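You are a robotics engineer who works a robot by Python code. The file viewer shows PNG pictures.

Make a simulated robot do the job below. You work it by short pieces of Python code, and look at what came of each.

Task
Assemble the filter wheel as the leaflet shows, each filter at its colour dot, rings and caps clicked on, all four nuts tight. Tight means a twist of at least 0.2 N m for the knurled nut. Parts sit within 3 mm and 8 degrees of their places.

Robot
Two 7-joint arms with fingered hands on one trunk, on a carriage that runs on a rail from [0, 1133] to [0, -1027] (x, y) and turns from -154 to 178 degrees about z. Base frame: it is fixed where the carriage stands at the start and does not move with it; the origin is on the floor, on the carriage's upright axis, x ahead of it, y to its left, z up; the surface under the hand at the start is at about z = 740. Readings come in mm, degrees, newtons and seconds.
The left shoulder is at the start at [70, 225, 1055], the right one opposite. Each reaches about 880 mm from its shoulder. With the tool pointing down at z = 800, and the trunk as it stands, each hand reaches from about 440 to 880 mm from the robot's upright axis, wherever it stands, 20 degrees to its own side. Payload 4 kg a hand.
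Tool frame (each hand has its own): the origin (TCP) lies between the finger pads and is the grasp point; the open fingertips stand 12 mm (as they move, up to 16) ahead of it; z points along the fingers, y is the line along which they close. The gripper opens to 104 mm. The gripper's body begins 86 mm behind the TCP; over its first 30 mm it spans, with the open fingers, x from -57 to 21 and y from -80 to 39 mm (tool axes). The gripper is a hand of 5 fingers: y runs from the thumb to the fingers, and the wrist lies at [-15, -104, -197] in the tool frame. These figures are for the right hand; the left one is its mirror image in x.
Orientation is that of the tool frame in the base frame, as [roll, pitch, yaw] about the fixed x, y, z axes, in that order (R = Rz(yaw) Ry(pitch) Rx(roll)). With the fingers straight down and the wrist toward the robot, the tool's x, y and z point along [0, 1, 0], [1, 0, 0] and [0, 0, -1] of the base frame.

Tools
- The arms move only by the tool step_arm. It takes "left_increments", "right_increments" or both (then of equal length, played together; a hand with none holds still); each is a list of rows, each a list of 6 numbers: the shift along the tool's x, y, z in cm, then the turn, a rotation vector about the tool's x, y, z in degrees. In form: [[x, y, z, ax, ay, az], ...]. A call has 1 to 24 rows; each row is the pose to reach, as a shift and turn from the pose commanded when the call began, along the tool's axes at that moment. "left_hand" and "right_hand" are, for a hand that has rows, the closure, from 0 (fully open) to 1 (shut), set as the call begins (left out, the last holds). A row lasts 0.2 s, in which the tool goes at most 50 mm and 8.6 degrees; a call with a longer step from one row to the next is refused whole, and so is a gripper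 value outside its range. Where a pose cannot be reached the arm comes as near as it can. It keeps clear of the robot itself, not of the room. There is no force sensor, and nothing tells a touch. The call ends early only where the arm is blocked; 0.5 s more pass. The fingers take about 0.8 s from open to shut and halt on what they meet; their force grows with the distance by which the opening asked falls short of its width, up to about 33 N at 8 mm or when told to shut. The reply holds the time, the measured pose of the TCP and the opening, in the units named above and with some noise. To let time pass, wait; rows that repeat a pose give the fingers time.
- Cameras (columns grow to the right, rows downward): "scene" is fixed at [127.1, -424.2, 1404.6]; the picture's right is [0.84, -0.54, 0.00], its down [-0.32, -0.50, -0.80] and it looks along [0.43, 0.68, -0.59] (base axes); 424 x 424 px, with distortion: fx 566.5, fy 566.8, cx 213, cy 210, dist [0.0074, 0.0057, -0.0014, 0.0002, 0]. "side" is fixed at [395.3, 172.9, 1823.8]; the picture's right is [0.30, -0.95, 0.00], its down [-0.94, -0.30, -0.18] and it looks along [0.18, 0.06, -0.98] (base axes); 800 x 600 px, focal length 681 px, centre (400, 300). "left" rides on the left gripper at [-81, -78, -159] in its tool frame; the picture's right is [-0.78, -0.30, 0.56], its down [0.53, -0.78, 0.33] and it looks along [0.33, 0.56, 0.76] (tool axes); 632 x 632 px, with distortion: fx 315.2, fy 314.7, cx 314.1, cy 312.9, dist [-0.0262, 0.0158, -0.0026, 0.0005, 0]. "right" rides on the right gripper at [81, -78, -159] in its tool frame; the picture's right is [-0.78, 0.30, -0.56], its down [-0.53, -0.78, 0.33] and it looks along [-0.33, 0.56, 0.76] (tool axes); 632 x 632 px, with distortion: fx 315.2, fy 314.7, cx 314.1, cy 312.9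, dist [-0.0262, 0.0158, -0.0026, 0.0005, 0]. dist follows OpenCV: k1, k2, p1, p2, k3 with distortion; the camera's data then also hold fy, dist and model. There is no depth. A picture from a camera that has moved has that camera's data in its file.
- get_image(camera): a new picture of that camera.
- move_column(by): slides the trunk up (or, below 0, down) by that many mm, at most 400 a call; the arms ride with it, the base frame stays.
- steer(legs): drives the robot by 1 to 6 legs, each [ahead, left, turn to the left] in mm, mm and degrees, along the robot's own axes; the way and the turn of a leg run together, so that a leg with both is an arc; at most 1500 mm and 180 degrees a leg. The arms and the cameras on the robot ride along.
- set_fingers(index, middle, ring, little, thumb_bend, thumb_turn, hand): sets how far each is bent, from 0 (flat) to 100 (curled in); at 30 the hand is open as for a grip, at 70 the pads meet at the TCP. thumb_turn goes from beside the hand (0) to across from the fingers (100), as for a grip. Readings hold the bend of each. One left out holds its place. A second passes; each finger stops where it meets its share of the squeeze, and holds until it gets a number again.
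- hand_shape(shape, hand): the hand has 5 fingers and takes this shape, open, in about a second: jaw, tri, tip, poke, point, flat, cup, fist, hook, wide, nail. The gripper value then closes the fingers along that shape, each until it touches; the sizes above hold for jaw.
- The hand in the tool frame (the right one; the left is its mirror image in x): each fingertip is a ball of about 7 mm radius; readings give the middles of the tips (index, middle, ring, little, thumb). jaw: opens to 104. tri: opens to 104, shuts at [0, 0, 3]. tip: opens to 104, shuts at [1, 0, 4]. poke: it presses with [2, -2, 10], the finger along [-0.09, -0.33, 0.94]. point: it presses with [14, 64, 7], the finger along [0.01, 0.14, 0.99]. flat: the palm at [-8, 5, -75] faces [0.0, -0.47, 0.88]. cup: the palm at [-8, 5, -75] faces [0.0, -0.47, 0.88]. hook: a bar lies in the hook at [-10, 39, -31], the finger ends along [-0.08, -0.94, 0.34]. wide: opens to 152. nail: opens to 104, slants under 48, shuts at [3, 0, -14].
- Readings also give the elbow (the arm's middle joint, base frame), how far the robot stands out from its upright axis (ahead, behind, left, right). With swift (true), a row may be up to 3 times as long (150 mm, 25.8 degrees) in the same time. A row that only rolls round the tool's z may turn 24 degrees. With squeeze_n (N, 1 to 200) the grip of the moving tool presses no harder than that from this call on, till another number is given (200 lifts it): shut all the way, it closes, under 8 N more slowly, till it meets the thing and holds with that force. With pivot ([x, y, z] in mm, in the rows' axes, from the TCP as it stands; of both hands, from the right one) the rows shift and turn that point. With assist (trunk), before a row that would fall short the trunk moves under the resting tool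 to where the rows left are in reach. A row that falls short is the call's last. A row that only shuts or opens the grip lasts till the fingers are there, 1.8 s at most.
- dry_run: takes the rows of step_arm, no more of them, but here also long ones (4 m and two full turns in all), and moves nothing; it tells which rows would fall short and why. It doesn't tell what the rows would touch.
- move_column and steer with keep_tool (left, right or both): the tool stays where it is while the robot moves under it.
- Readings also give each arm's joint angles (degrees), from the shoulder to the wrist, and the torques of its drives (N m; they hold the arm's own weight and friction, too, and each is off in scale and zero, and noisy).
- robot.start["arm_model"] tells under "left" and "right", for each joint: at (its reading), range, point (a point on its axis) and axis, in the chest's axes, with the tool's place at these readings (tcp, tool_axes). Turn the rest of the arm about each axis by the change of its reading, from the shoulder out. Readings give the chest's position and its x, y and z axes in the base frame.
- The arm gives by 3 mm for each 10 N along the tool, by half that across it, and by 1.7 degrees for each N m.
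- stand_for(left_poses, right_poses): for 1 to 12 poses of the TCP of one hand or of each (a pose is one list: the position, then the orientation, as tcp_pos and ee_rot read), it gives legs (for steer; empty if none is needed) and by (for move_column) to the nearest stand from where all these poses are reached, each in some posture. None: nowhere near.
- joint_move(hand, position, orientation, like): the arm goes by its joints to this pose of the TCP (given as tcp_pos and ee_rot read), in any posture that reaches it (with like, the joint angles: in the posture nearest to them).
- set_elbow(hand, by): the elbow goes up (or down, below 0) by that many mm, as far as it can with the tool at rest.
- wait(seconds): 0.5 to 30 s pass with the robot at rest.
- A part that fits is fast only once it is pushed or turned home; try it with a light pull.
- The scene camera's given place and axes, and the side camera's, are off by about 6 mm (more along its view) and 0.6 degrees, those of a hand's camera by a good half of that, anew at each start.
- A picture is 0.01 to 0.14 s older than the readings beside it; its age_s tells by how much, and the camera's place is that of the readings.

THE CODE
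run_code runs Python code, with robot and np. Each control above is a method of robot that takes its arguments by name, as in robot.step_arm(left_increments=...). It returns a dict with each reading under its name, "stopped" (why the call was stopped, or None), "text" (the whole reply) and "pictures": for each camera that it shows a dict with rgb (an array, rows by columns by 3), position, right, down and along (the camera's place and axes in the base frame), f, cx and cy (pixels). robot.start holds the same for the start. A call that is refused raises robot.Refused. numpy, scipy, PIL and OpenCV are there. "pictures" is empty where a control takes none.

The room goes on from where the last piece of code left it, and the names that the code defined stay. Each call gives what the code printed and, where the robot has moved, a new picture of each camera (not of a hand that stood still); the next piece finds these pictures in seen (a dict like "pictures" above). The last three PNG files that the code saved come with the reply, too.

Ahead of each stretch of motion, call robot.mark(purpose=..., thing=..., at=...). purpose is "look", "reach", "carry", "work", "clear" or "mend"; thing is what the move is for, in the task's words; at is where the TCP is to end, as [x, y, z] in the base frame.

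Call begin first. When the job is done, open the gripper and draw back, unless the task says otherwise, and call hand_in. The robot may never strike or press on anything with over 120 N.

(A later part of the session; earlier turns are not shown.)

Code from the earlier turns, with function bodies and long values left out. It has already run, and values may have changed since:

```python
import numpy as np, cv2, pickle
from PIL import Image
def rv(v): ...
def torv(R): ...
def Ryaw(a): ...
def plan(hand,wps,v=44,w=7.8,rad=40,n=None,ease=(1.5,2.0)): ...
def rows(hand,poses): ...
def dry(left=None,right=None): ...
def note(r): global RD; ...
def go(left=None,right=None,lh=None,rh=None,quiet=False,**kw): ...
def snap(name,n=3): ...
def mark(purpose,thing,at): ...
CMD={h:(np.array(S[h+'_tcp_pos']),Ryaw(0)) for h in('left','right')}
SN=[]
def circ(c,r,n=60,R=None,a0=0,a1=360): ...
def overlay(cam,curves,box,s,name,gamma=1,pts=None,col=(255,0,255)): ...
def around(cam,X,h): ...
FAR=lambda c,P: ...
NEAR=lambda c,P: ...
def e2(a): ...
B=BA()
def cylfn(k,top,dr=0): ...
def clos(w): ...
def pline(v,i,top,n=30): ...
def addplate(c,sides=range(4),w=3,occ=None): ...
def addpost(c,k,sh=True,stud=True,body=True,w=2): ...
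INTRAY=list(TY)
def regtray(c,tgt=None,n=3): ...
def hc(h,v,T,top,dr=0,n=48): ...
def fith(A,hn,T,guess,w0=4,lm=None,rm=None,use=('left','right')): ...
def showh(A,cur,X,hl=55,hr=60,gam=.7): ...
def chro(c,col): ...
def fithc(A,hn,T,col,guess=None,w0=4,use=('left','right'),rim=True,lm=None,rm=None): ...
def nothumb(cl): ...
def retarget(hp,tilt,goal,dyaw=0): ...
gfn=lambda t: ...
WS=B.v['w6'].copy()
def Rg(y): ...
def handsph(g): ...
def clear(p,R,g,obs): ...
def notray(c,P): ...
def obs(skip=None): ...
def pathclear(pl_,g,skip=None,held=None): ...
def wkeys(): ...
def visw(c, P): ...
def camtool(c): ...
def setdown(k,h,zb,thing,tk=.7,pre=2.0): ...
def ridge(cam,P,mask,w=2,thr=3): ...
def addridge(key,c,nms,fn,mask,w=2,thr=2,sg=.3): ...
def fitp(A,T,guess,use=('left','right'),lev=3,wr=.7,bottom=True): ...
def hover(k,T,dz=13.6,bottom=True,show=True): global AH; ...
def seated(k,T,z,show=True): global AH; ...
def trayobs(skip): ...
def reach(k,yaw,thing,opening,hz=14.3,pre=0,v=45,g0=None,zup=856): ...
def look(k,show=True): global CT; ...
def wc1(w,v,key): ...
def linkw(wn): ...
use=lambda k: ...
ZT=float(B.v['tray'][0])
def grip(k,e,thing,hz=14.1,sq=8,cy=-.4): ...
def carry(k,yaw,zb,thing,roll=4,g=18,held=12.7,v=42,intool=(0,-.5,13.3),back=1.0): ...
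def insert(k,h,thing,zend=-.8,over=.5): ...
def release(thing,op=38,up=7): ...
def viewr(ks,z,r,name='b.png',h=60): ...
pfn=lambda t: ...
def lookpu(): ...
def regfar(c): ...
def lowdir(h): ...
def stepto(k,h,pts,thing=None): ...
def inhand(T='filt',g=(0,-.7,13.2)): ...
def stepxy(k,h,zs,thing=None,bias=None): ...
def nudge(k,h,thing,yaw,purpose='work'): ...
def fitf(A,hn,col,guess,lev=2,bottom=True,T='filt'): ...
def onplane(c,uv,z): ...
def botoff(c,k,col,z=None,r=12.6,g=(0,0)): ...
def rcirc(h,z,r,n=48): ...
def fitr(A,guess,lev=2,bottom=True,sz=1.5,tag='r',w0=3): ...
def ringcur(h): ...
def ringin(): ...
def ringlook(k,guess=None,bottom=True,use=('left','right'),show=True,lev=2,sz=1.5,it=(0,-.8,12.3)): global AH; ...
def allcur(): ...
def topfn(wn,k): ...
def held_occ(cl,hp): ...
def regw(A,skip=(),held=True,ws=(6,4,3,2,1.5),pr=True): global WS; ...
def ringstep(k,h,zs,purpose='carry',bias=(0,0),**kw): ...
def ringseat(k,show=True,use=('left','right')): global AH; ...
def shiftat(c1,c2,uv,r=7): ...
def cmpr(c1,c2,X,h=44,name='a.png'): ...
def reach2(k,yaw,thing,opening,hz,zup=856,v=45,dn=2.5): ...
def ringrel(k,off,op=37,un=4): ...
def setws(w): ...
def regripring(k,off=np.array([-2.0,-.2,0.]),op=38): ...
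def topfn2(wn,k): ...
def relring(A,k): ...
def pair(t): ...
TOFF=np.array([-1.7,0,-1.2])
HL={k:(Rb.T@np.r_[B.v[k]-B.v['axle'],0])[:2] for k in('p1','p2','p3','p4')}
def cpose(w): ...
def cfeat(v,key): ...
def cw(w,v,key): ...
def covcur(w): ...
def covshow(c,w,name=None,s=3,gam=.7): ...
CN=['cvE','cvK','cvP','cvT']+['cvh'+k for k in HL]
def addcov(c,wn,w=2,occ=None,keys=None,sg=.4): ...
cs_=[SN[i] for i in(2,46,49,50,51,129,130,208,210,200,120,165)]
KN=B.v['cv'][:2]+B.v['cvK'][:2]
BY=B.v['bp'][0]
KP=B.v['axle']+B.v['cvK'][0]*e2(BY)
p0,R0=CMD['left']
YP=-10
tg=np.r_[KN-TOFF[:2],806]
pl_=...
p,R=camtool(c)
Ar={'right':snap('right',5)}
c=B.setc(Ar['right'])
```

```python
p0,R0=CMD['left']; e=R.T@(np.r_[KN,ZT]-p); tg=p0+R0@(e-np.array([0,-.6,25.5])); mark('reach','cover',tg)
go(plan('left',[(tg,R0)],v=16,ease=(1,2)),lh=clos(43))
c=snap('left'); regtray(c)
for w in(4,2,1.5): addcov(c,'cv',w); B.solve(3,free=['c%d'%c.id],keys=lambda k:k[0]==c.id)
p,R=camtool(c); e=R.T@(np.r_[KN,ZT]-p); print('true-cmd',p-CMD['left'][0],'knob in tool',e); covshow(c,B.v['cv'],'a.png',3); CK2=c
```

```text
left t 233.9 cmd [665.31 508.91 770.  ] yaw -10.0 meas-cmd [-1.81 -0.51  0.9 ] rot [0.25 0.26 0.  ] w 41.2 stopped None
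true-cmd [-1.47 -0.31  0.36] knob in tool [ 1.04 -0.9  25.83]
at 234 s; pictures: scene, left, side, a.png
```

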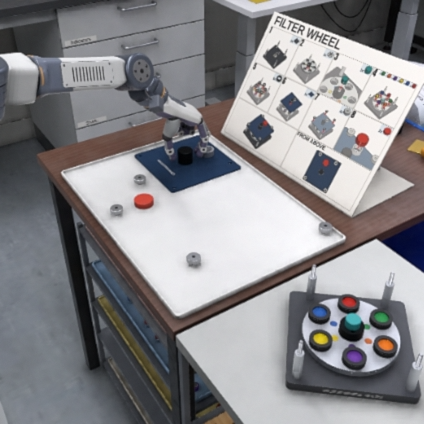

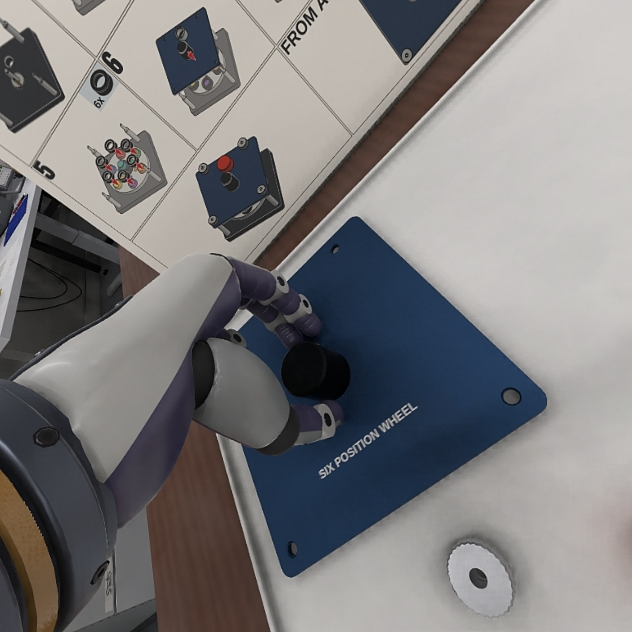

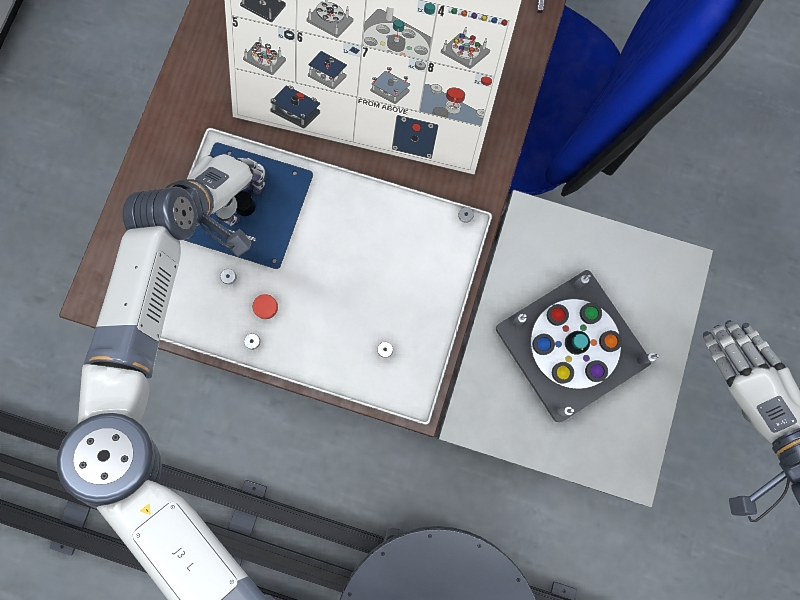

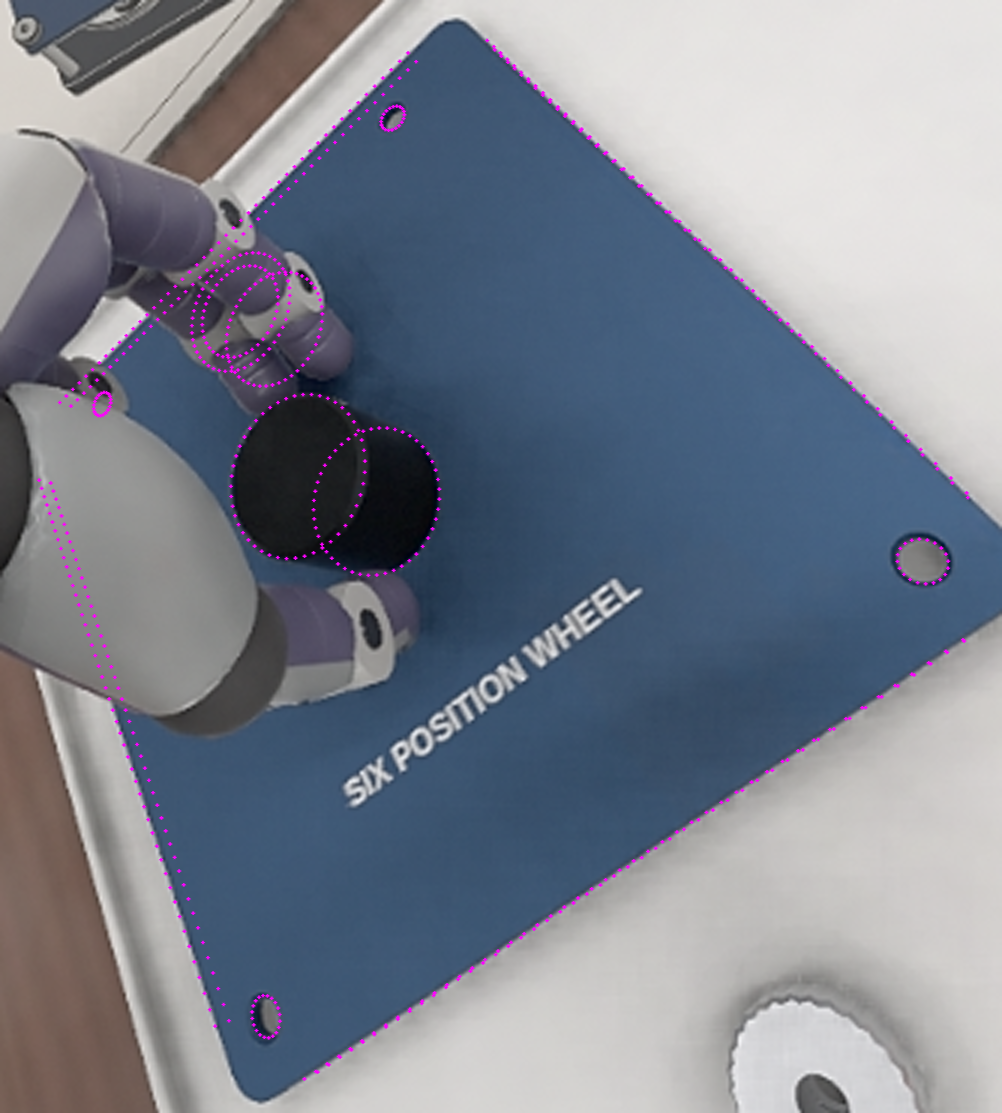

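```python
p0,R0=CMD['left']; d=R0@[.8,0,0]; mark('reach','cover',p0+d)
go([(p0+d,R0)],lh=1,squeeze_n=18); print(RD['left_fingertips'])
def fitcov(A,guess,sg=(3,3,2,2,2,2),ws=(5,3,2,1.5),occ=None,keys=None):
    ids=[c.id for c in A.values()]; wn='cw%d'%ids[0]; B.par(wn,guess,sg)
    for q in [q for q in B.F if q[1].startswith(wn)]: B.F.pop(q)
    for w in ws:
        for n,c in A.items(): addcov(c,wn,w,occ=occ,keys=(keys or {}).get(n),sg=.4 if n=='left' else .6)
        for q in [q for q in B.F if q[1].startswith(wn+'e') and q[1].endswith('t2')]: B.F.pop(q)
        B.solve(2,free=[wn],keys=lambda k:k[0] in ids and k[1].startswith(wn))
    return B.v[wn].copy(),B.sd[wn]
c=snap('left'); regtray(c); p,R=camtool(c)
w,sd=fitcov({'left':c},np.r_[B.v['cv'][:2],ZT,0,0,0],keys={'left':['e0t','e1t','e2t','e3t','kt','kb','hp2','hp3','hp4']}); print(w,sd)
o,Rc=cpose(w); print('in tool',R.T@(o-p),torv(Rc@R.T@Ryaw(YP))); covshow(c,w,'a.png',3); CK3=c
```

```text
left t 235.5 cmd [665.45 509.7  770.  ] yaw -10.0 meas-cmd [-1.45 -0.8   0.6 ] rot [0.23 0.16 0.  ] w 27.3 stopped None
[[-9.2, 19.5, 4.4], [8.8, 19.7, 3.8], [25.0, -7.4, -59.9], [36.1, -7.6, -66.3], [0.2, -22.9, 2.9]]
[667.94 509.93 745.37   0.03   0.11   0.06] [0.04 0.04 0.08 0.03 0.13 0.11]
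in tool [ 0.94  3.89 25.24] [ 0.04 -0.21  0.05]
at 235 s; pictures: scene, left, side, a.png
```

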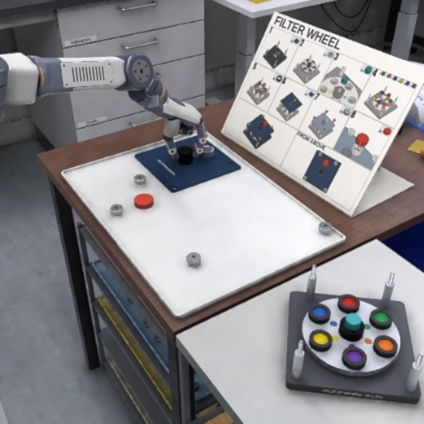

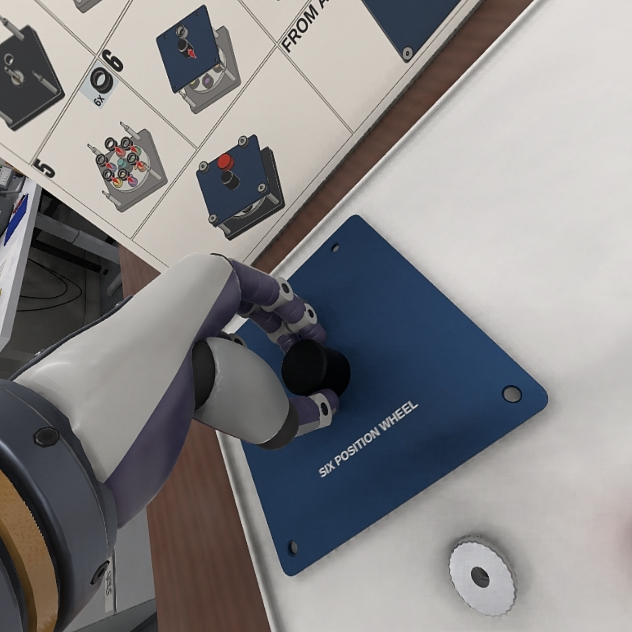

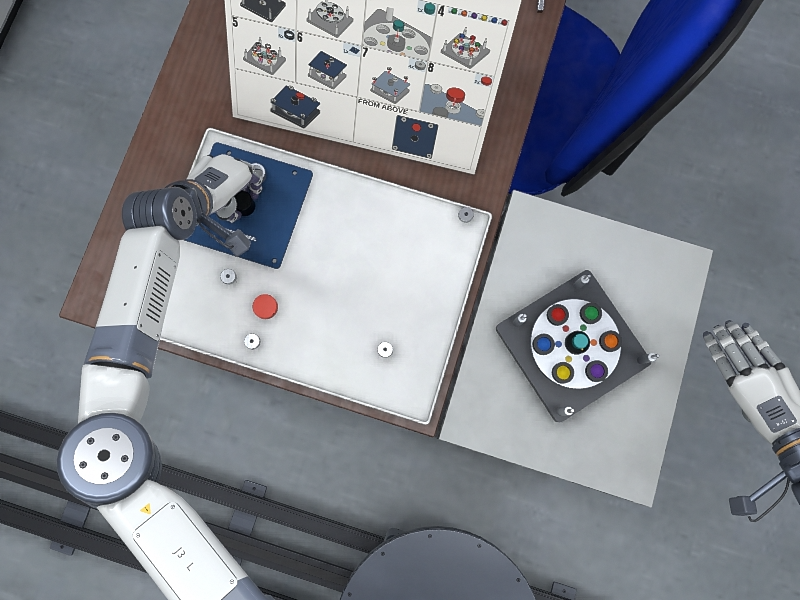

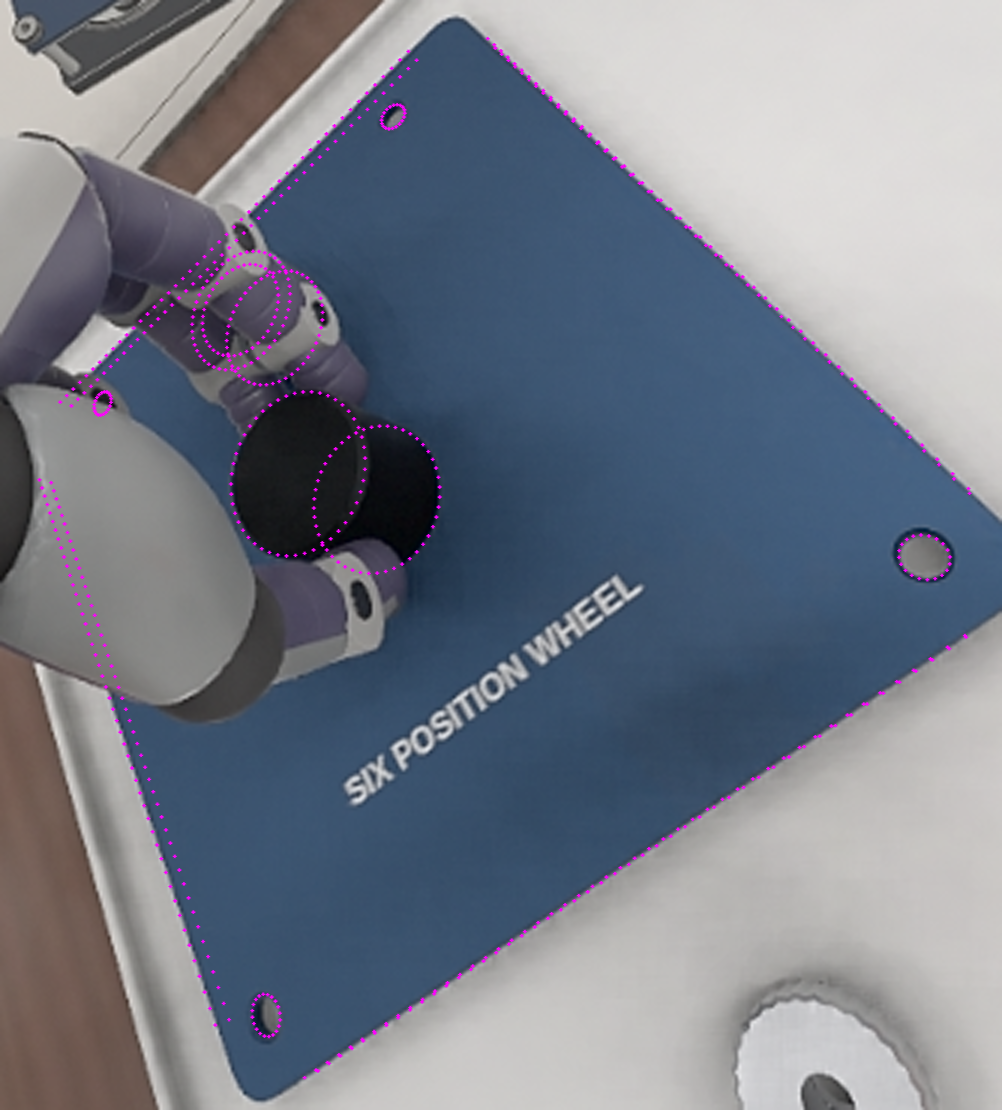

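```python
ITC=R.T@(o-p); RTC=R.T@Rc
p0,R0=CMD['left']; R1=Ryaw(YP+BY); tg=np.r_[B.v['axle'],836]-R1@ITC-np.array([-.8,-.6,0])
pl_=plan('left',[(np.r_[p0[:2],822],R0),(np.r_[630,290,884],Ryaw(YP+BY*.45)),(np.r_[tg[0]+6,120,886],Ryaw(YP+BY*.8)),(np.r_[tg[:2],886],R1),(tg,R1)],v=38,rad=[35,50,50,20],ease=(3.5,3.5))
t=dry(pl_); print(len(pl_),t[:60],np.array([q[0] for q in pl_]).round(0).tolist()); assert 'short' not in t and len(pl_)<=24
mark('carry','cover',tg); go(pl_)
AH={n:snap(n,4) for n in('left','right','scene')}
Image.fromarray(AH['right'].rgb.astype(np.uint8)).resize((948,948),Image.BICUBIC).save('a.png')
```

```text
21 every row is in reach
left fingertips at the last pose, as n [[665.0, 510.0, 775.0], [665.0, 510.0, 791.0], [664.0, 501.0, 816.0], [659.0, 470.0, 833.0], [653.0, 435.0, 843.0], [648.0, 400.0, 853.0], [642.0, 365.0, 863.0], [636.0, 330.0, 873.0], [631.0, 294.0, 880.0], [626.0, 258.0, 884.0], [621.0, 221.0, 885.0], [617.0, 184.0, 885.0], [612.0, 148.0, 886.0], [609.0, 111.0, 886.0], [607.0, 74.0, 886.0], [606.0, 37.0, 886.0], [605.0, 1.0, 886.0], [604.0, -36.0, 886.0], [603.0, -62.0, 881.0], [603.0, -66.0, 867.0], [603.0, -66.0, 861.0]]
left t 240.2 cmd [602.76 -66.04 861.24] yaw 39.2 meas-cmd [-3.46 -1.16  0.26] rot [-0.01 -0.14 -0.1 ] w 24.5 stopped None
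at 240 s; pictures: scene, left, side, a.png
```

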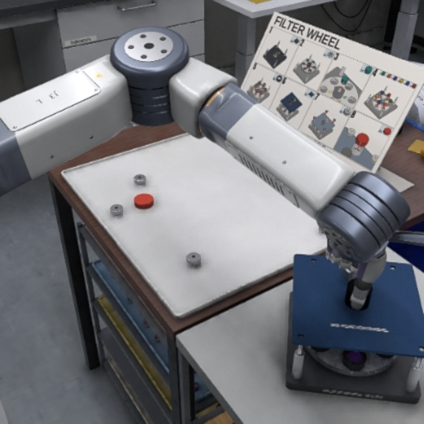

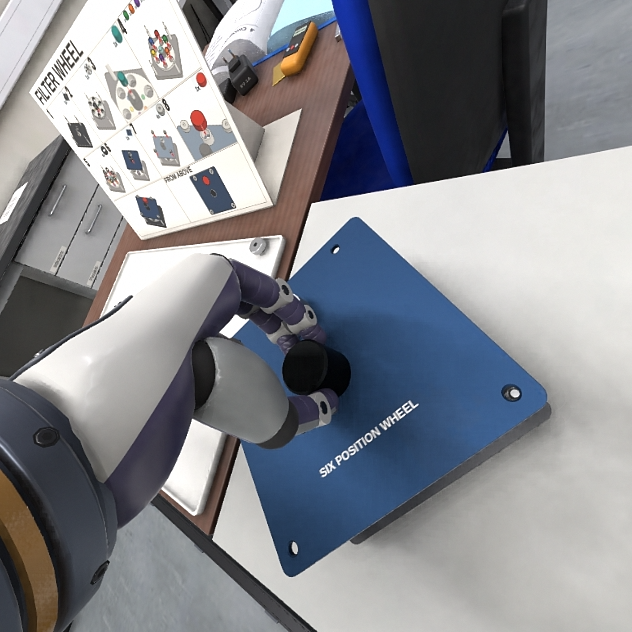

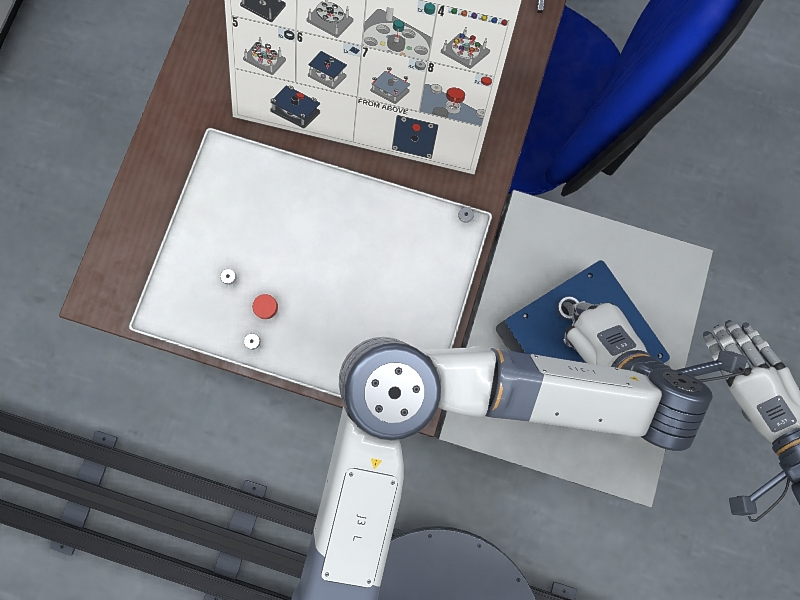

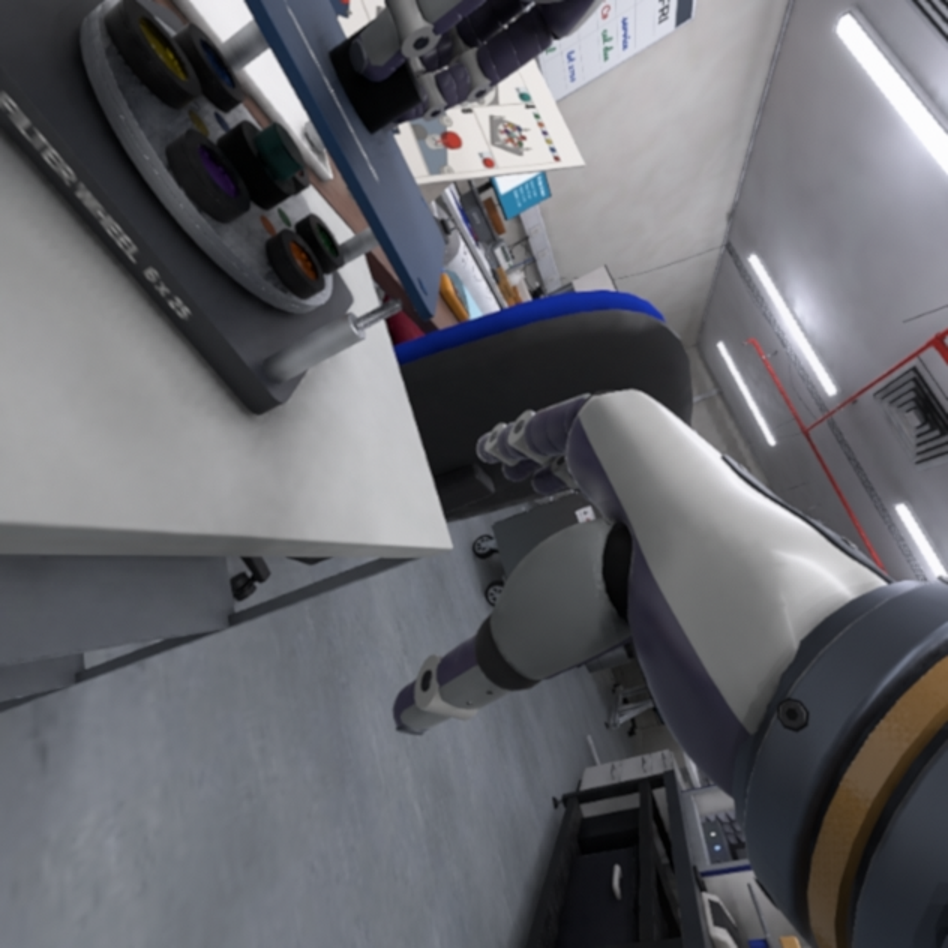

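```python
AH['side']=snap('side',4)
def undercover(w):
    o,R=cpose(w)
    def f(c,P):
        L=(P-o)@R; cl=R.T@(c.p-o); ok=np.ones(len(P),bool)
        for z in(0,4.4):
            t=(z-L[:,2])/(cl[2]-L[:,2]); q=L+(cl-L)*t[:,None]; ok&=~((t>0)&(np.abs(q[:,:2]).max(1)<91))
        return ok
    return f
def nohand(cl):
    p,R=camtool(cl); Hs=handsph(20); X=list(zip(Hs[:,:3]@R.T+p,Hs[:,3]+3))
    for a,b,r in(((5,0,-70),(15,-104,-197),52),((15,-104,-197),(-81,-78,-159),30)): X+=[(R@q+p,r) for q in np.linspace(a,b,8)]
    el=np.array(cl.rd['left_elbow']); X+=[(q,55) for q in np.linspace(R@[15,-104,-197]+p,el,14)]
    def f(c,P):
        if c.name=='left': return np.ones(len(P),bool)
        d=P-c.p; L=np.linalg.norm(d,axis=1); d=d/L[:,None]; ok=np.ones(len(P),bool)
        for q,r in X:
            t=d@(q-c.p); ok&=~((np.linalg.norm(c.p+d*t[:,None]-q,axis=1)<r)&(t<L))
        return ok
    return f
def covreg(A,guess=None,stud=True):
    cl=A['left']; ids=[c.id for c in A.values()]; wn='cw%d'%cl.id
    for q in [q for q in B.F if q[0] in ids]: B.F.pop(q)
    for n in('left','right'): B.par('c%d'%A[n].id,np.zeros(6),[1.3,1.3,1.3,.1,.1,.1])
    p,R=camtool(cl); Rc=R@RTC; yw=np.degrees(np.arctan2(Rc[1,0],Rc[0,0])); tl=torv(Rc@rv([0,0,-yw]))
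    B.par(wn,np.r_[p+R@ITC,yw,tl[:2]] if guess is None else guess,[3,3,2,2,2,2]); nh=nohand(cl)
    for w in(5,3,2,1.5,1.5):
        uc=undercover(B.v[wn])
        addcov(cl,wn,w,keys=['e0t','e1t','e2t','e3t','kt','kb','hp2','hp4'])
        B.edge(wn+'h3',cl,[wn]+CN,lambda v:circ(np.r_[v['cvhp3'],v['cvT'][0]],4.15,24)@cpose(v[wn])[1].T+cpose(v[wn])[0],w=1.5,thr=4,pol=1,sg=.6) if w<3 else None
        addplate(cl,[2,3],w,occ=uc)
        if 'nC' in INTRAY: B.edge('nCtop',cl,*cylfn('nC',1),mask=FAR,w=min(w,3),thr=10)
        c=A['right']; addplate(c,[2,3],w); addpost(c,'p3',sh=False,stud=stud,w=min(w,3))
        B.edge('rimb',c,['whg','pock','wth'],lambda v:wc1(WS,v,'rimb'),mask=NEAR,w=min(w,3),thr=9,sg=.8)
        if w<4:
            addcov(c,wn,w,occ=nh,keys=['e2t','e3t'],sg=.7)
            for n in('side','scene'):
                if n in A: addcov(A[n],wn,min(w,1.5),occ=nh,keys=['e0t','e1t','e2t','e3t','hp1','hp2','hp3','hp4'],sg=.5)
        for q in [q for q in B.F if q[1].startswith(wn+'e') and q[1].endswith('t2')]: B.F.pop(q)
        B.solve(3,free=[wn,'c%d'%cl.id,'c%d'%A['right'].id],keys=lambda k:k[0] in ids)
    W=B.v[wn].copy(); o,Rw=cpose(W); p,R=camtool(cl)
    print('cover',W,'+-',B.sd[wn]); print('true-cmd',p-CMD['left'][0],'in tool',R.T@(o-p),'cam',B.v['c%d'%cl.id])
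    for k in HL: print(k,(Rw@np.r_[B.v['cvh'+k],0]+o-np.r_[B.v[k],826.85]).round(2),end=' ')
    print(); return W
W=covreg(AH); B.resid(lambda k:k[0] in [c.id for c in AH.values()])
def studcur(): return [circ(np.r_[B.v[k],z],r,24) for k in HL for z,r in((826.85,2.6),(805.6,6.5))]
def covview(A,W):
    cur=covcur(W)+studcur()+[pline(B.v,i,t) for i in range(4) for t in(0,1)]
    overlay(B.setc(A['left']),cur,(230,200,570,590),3,'a.png',.7); overlay(B.setc(A['right']),cur,(60,0,320,290),4,'b.png',.7)
    c=B.setc(A['left']); ims=[overlay(c,studcur()+[cw(W,B.v,'h'+k)],around(c,np.r_[B.v[k],W[2]+2],18),12,None,.6) for k in('p2','p3','p4')]
    Image.fromarray(np.hstack([cv2.resize(a,(432,432)) for a in ims])).save('c.png')
covview(AH,W)
```

```text
cover [602.45 -63.05 834.94  49.52  -0.03   0.46] +- [0.15 0.13 0.19 0.06 0.11 0.08]
true-cmd [-2.63 -0.43  0.01] in tool [ 1.25  3.91 26.31] cam [ 1.39  0.08 -1.04 -0.12  0.03 -0.03]
p1 [-2.49  0.49  7.99] p2 [-2.15  0.82  7.34] p3 [-1.6   0.27  8.09] p4 [-1.5  -0.19  8.95] 
(221, 'cw221e0t') 18 med 0.12 mean -0.11
(221, 'cw221e1t') 18 med 0.30 mean -0.32
(221, 'cw221e2t') 32 med 0.27 mean -0.02
(221, 'cw221e3t') 48 med 0.08 mean -0.09
(221, 'cw221kt') 5 med 0.92 mean -0.49
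(221, 'cw221kb') 14 med 0.45 mean -0.65
(221, 'cw221hp2') 20 med 1.44 mean -0.34
(221, 'cw221hp4') 19 med 1.39 mean 0.14
(221, 'pl2') 25 med 0.37 mean 0.14
(221, 'nCtop') 22 med 0.92 mean -1.09
(222, 'pl3') 11 med 0.21 mean -0.09
(222, 'p3st1') 13 med 0.46 mean -0.36
(222, 'p3st-1') 14 med 0.76 mean -0.48
(222, 'p3bd-1') 14 med 0.57 mean 0.09
(222, 'rimb') 42 med 0.11 mean -0.01
(222, 'cw221e2t') 28 med 0.23 mean -0.01
(222, 'cw221e3t') 15 med 0.30 mean 0.25
(224, 'cw221e0t') 48 med 0.35 mean -0.35
(224, 'cw221e1t') 7 med 0.53 mean -0.67
(224, 'cw221e3t') 26 med 0.39 mean -0.38
(224, 'cw221hp1') 20 med 0.93 mean 1.34
(224, 'cw221hp2') 20 med 0.72 mean -0.02
(223, 'cw221e0t') 7 med 0.51 mean 0.40
(223, 'cw221e1t') 14 med 0.17 mean 0.15
(223, 'cw221e2t') 12 med 0.17 mean 0.07
(223, 'cw221e3t') 18 med 0.22 mean 0.20
(223, 'cw221hp1') 20 med 0.90 mean 0.02
(223, 'cw221hp4') 20 med 0.70 mean 0.22
(221, 'cw221h3') 24 med 0.84 mean -0.83
at 240 s; pictures: a.png, b.png, c.png
```

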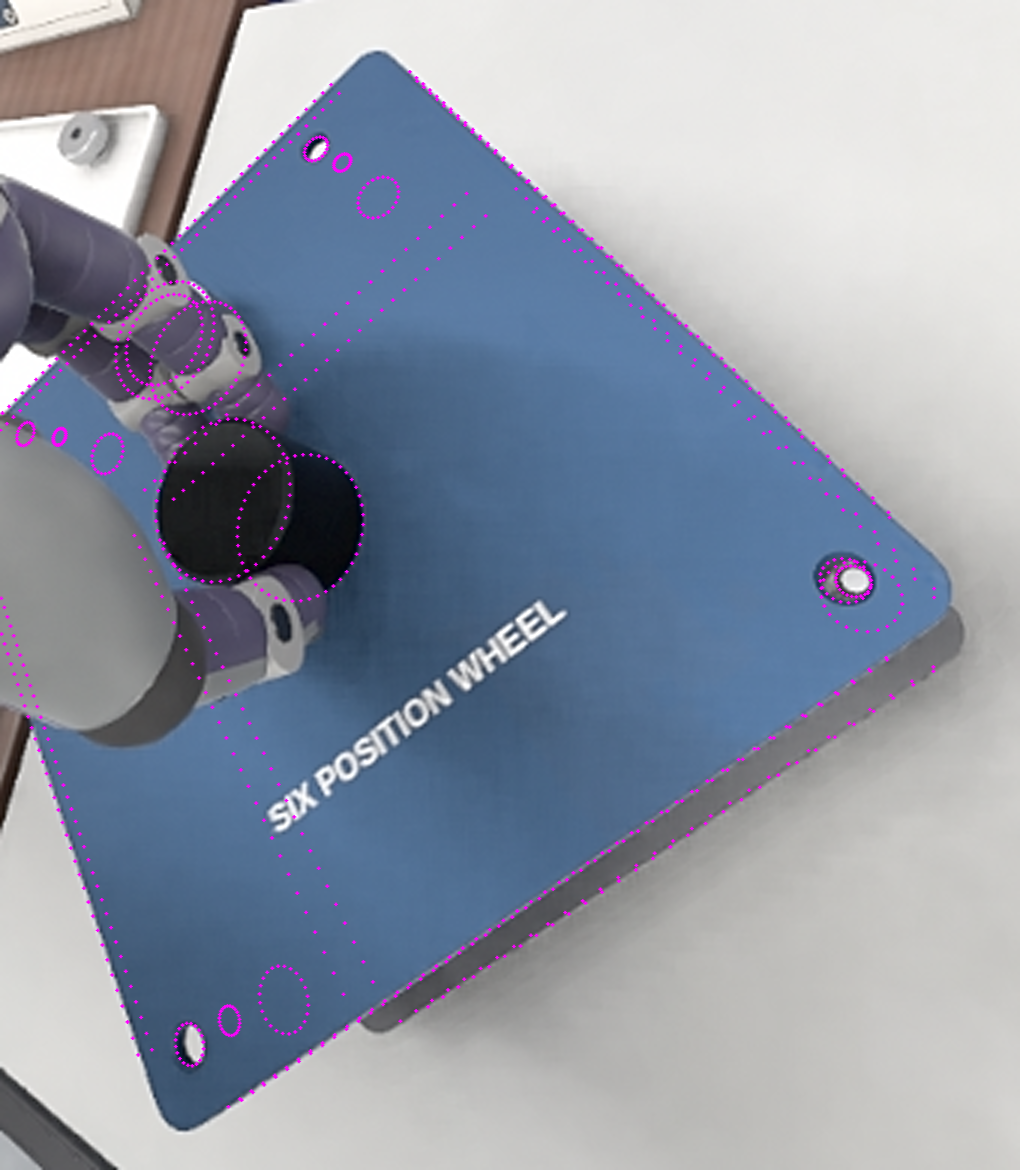

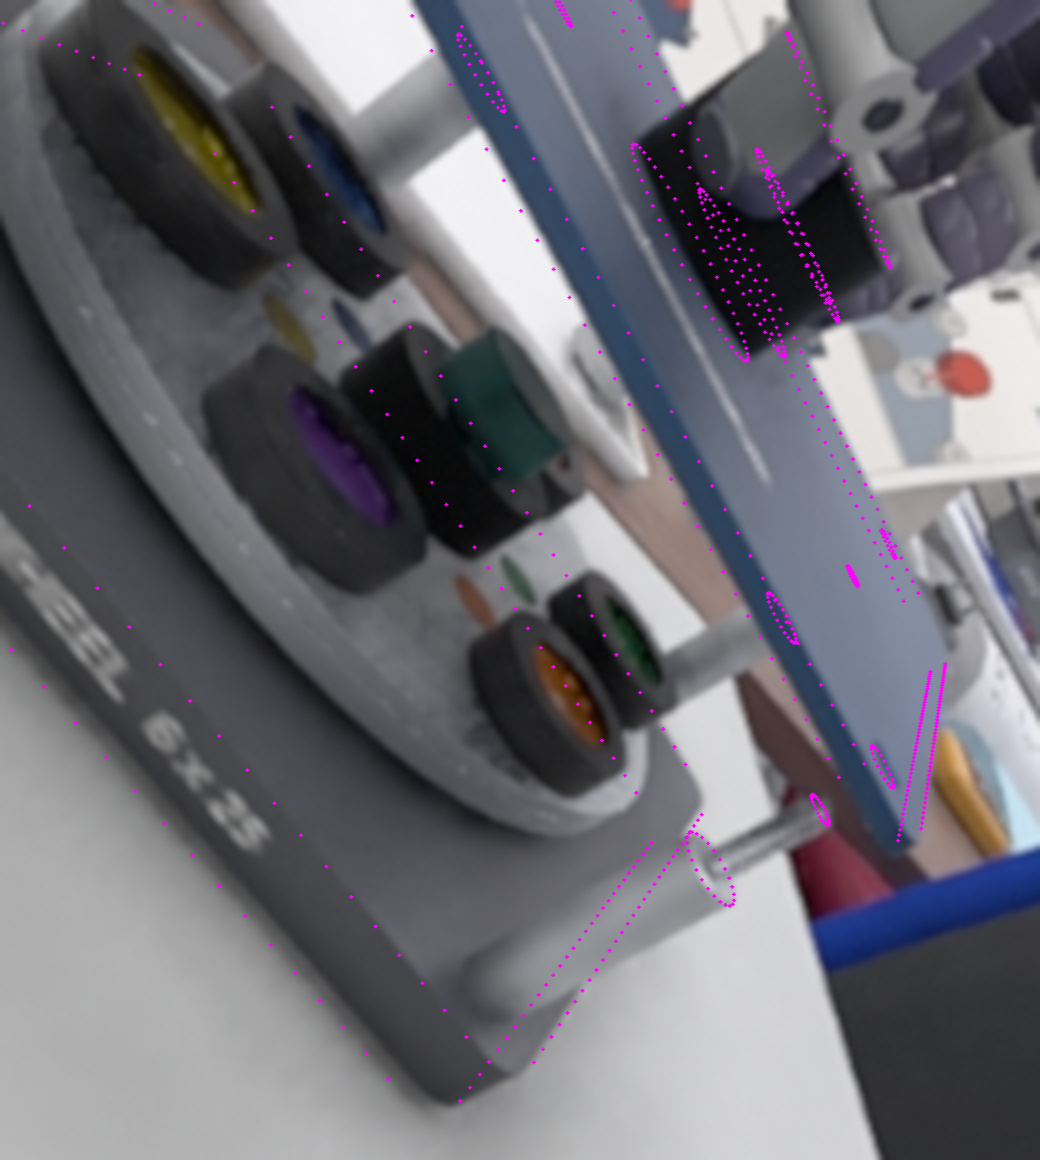

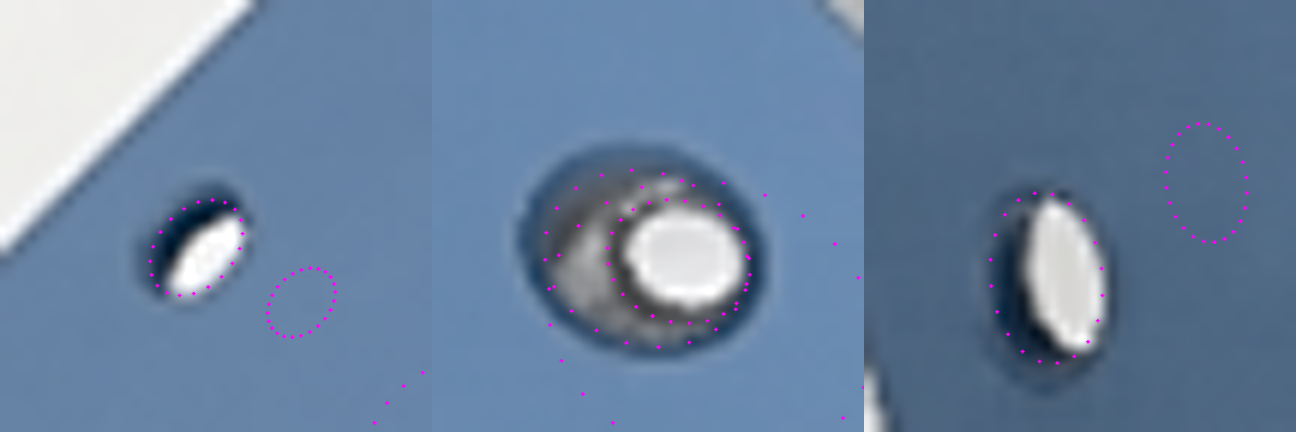

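```python
B.par('hch',[4.3,2.2],.3)
def addstud(A,W):
    cl=A['left']; wn='cw%d'%cl.id; ids=[c.id for c in A.values()]
    for w in(2,1.2,1.2):
        B.edge(wn+'h3',cl,[wn,'hch']+CN,lambda v:circ(np.r_[v['cvhp3'],v['cvT'][0]],v['hch'][0],24)@cpose(v[wn])[1].T+cpose(v[wn])[0],w=w,thr=4,pol=1,sg=.2)
        B.edge('stud3',cl,['hch','p3'],lambda v:circ(np.r_[v['p3'],826.85],v['hch'][1],20),w=w,thr=8,pol=-1,sg=.2)
        B.solve(3,free=[wn,'hch','c%d'%cl.id,'c%d'%A['right'].id],keys=lambda k:k[0] in ids)
    W=B.v[wn].copy(); o,Rw=cpose(W); print(W,B.sd[wn],B.v['hch'])
    for k in HL: print(k,(Rw@np.r_[B.v['cvh'+k],0]+o-np.r_[B.v[k],826.85]).round(2),end=' ')
    c=B.setc(cl); overlay(c,[circ(np.r_[B.v['p3'],826.85],B.v['hch'][1],20),circ(np.r_[B.v['cvhp3'],4.4],B.v['hch'][0],24)@Rw.T+o],around(c,np.r_[B.v['p3'],W[2]],18),16,'c.png',.6)
    return W
W=addstud(AH,W)
```

```text
[602.33 -62.77 834.93  49.57  -0.1    0.49] [0.09 0.06 0.19 0.04 0.11 0.08] [4.38 1.84]
p1 [-2.7   0.77  7.88] p2 [-2.3   1.18  7.26] p3 [-1.62  0.56  8.19] p4 [-1.62 -0.02  9.01]
at 240 s; pictures: c.png
```

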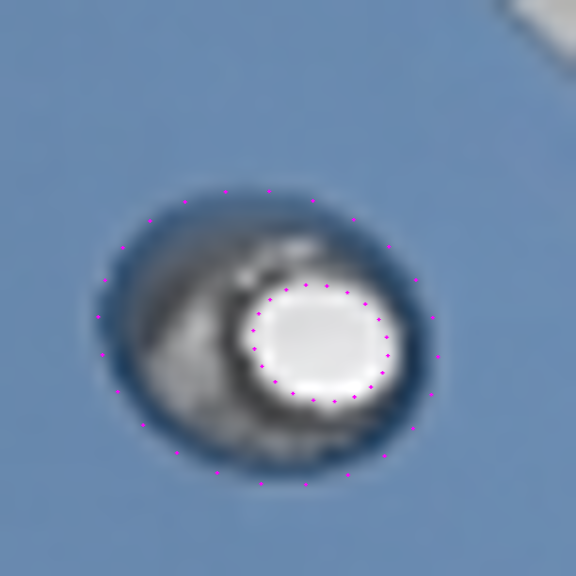

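```python
def covstep(W,zs,tilt=True):
    p0,R0=CMD['left']; o,Rw=cpose(W); assert np.linalg.norm(o[:2]-B.v['axle'])<5
    Q=rv([0,0,BY])@Rw.T if tilt else rv([0,0,BY-W[3]])
    P=[(np.r_[B.v['axle'],z]+Q@(p0-o),Q@R0) for z in zs]; mark('carry','cover',P[-1][0]); return go(P)
covstep(W,[832,829.5,827,824.5,822.5])
AH={n:snap(n,4) for n in('left','right','scene','side')}
W=covreg(AH,stud=False); covview(AH,W)
```

```text
left t 241.5 cmd [604.58 -66.76 848.81] yaw 38.8 meas-cmd [-1.58 -1.34 -1.81] rot [ 0.24  0.24 -0.23] w 24.5 stopped None
cover [605.29 -63.84 821.67  49.2    0.44   0.32] +- [0.15 0.12 0.2  0.07 0.12 0.09]
true-cmd [-1.54 -0.73 -0.85] in tool [ 1.46  3.79 26.32] cam [ 0.16 -1.29 -1.18 -0.08  0.05  0.01]
p1 [ 0.88 -0.33 -4.49] p2 [ 0.8  -0.48 -5.56] p3 [ 0.65 -0.56 -6.04] p4 [ 1.29 -0.4  -4.64]
at 241 s; pictures: scene, left, side, a.png, b.png, c.png
```

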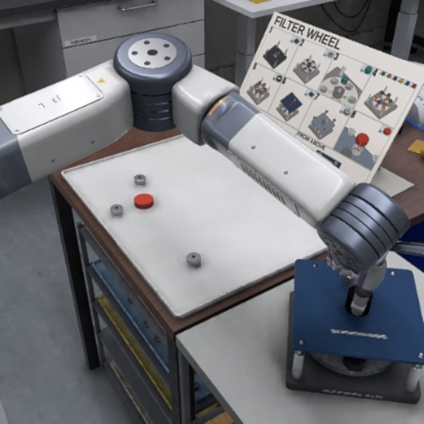

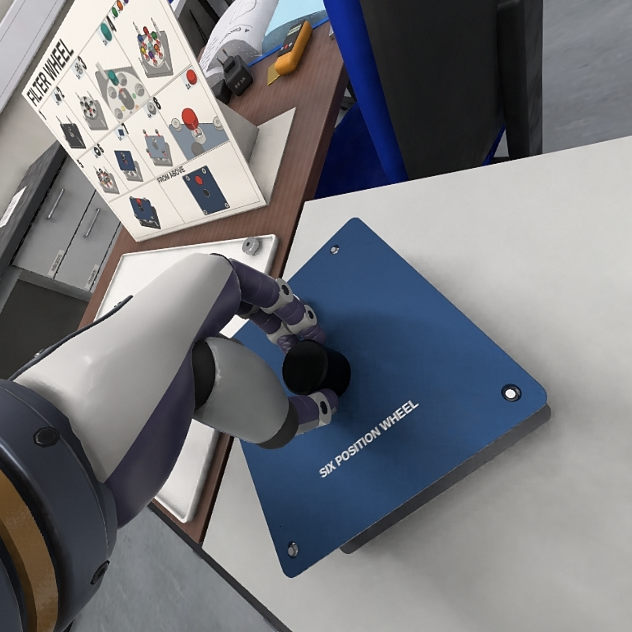

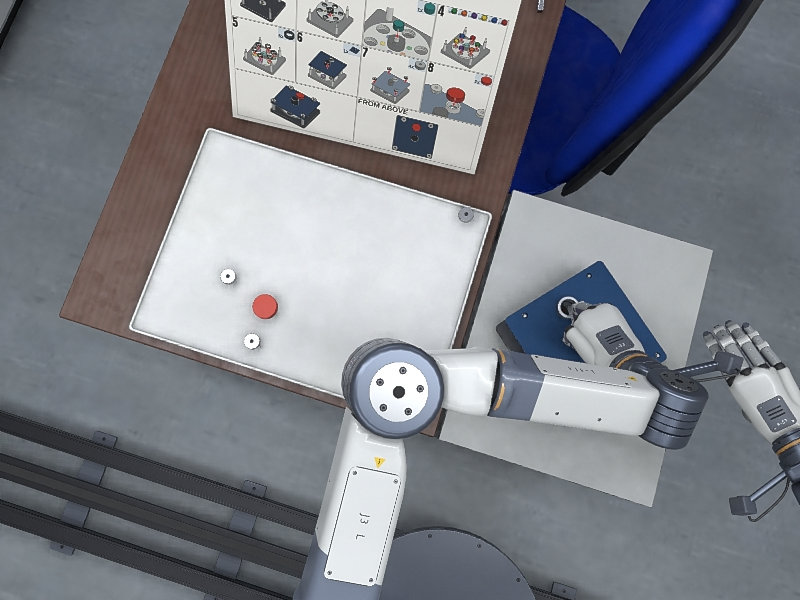

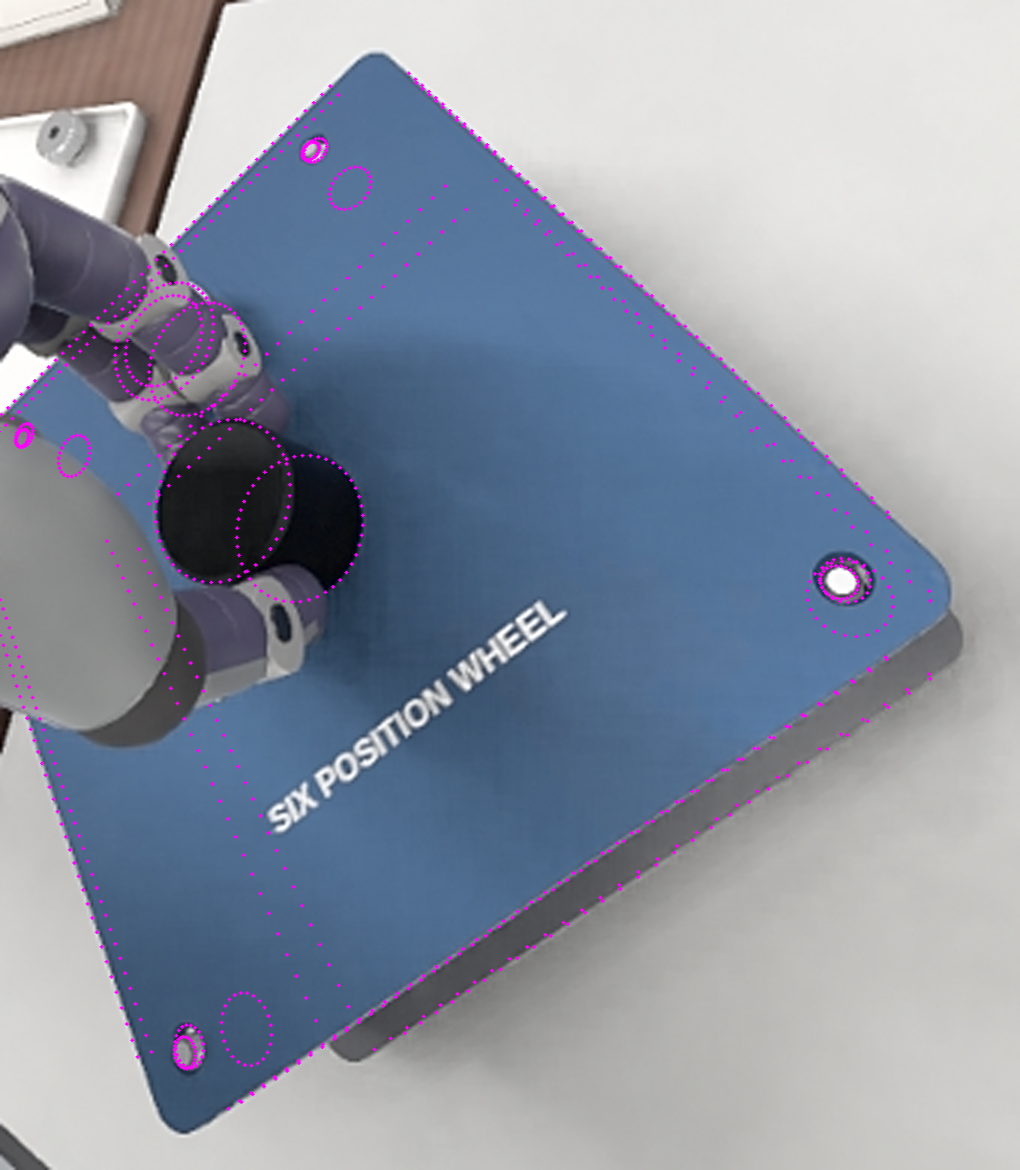

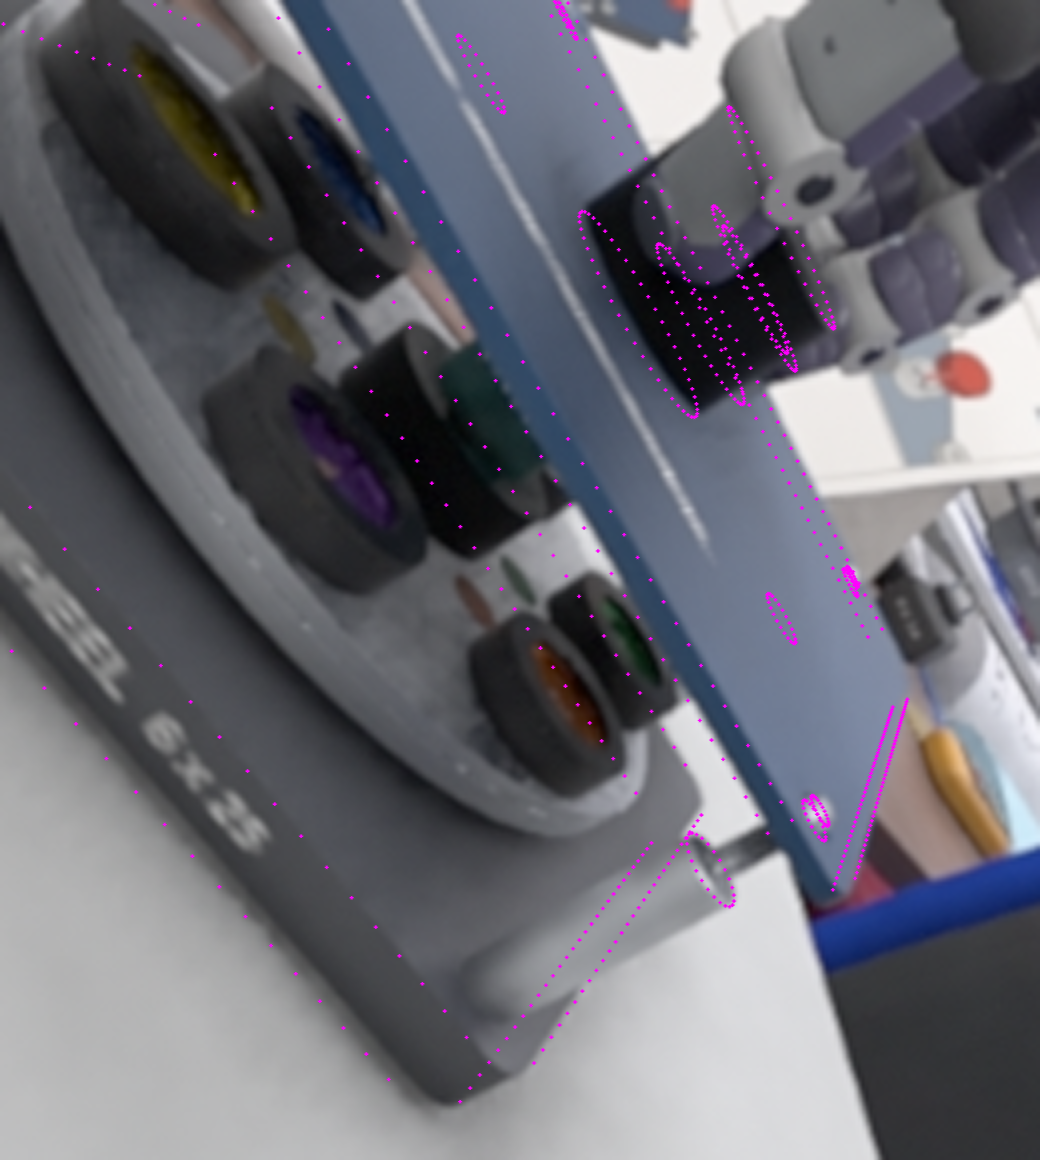

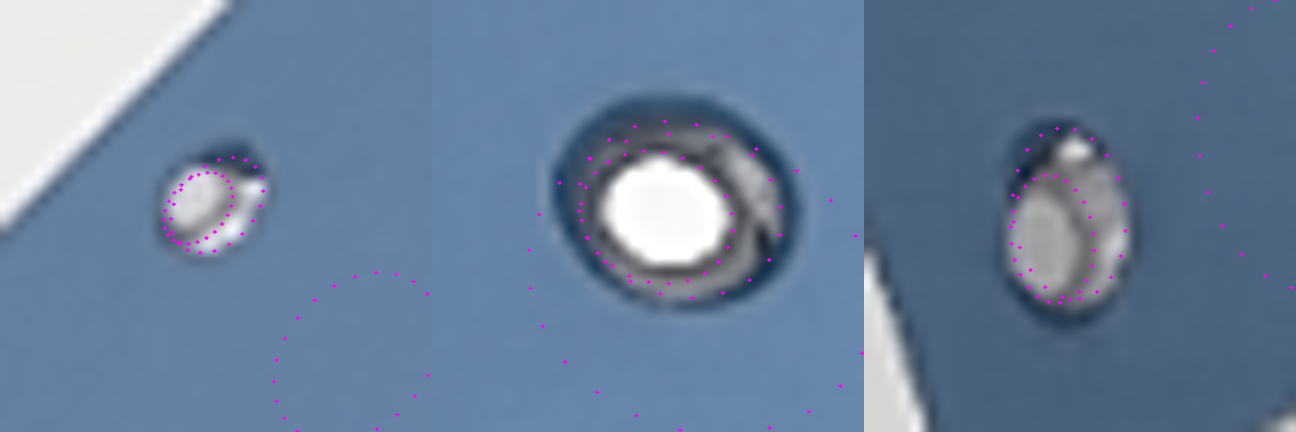

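```python
W2=W.copy(); W2[:2]=B.v['axle']+(W[:2]-B.v['axle'])*.7; W2[4:]*=.6
covstep(W2,[818,813,808.5,805.5,804.3])
AH={n:snap(n,4) for n in('left','right','scene','side')}
W=covreg(AH,stud=False); covview(AH,W)
```

```text
left t 242.7 cmd [603.85 -66.37 831.45] yaw 38.8 meas-cmd [-1.25 -0.63  0.25] rot [ 0.3  -0.12 -0.32] w 25.0 stopped None
cover [605.13 -63.78 806.28  49.16  -0.1    0.23] +- [0.14 0.12 0.2  0.06 0.12 0.09]
true-cmd [-0.97 -0.84  1.08] in tool [ 1.47  3.66 26.27] cam [ 0.36 -1.02 -0.22 -0.06  0.06  0.11]
p1 [  0.78  -0.28 -20.75] p2 [  0.65  -0.49 -20.98] p3 [  0.42  -0.51 -20.42] p4 [  1.12  -0.27 -20.12]
at 243 s; pictures: scene, left, side, a.png, b.png, c.png
```

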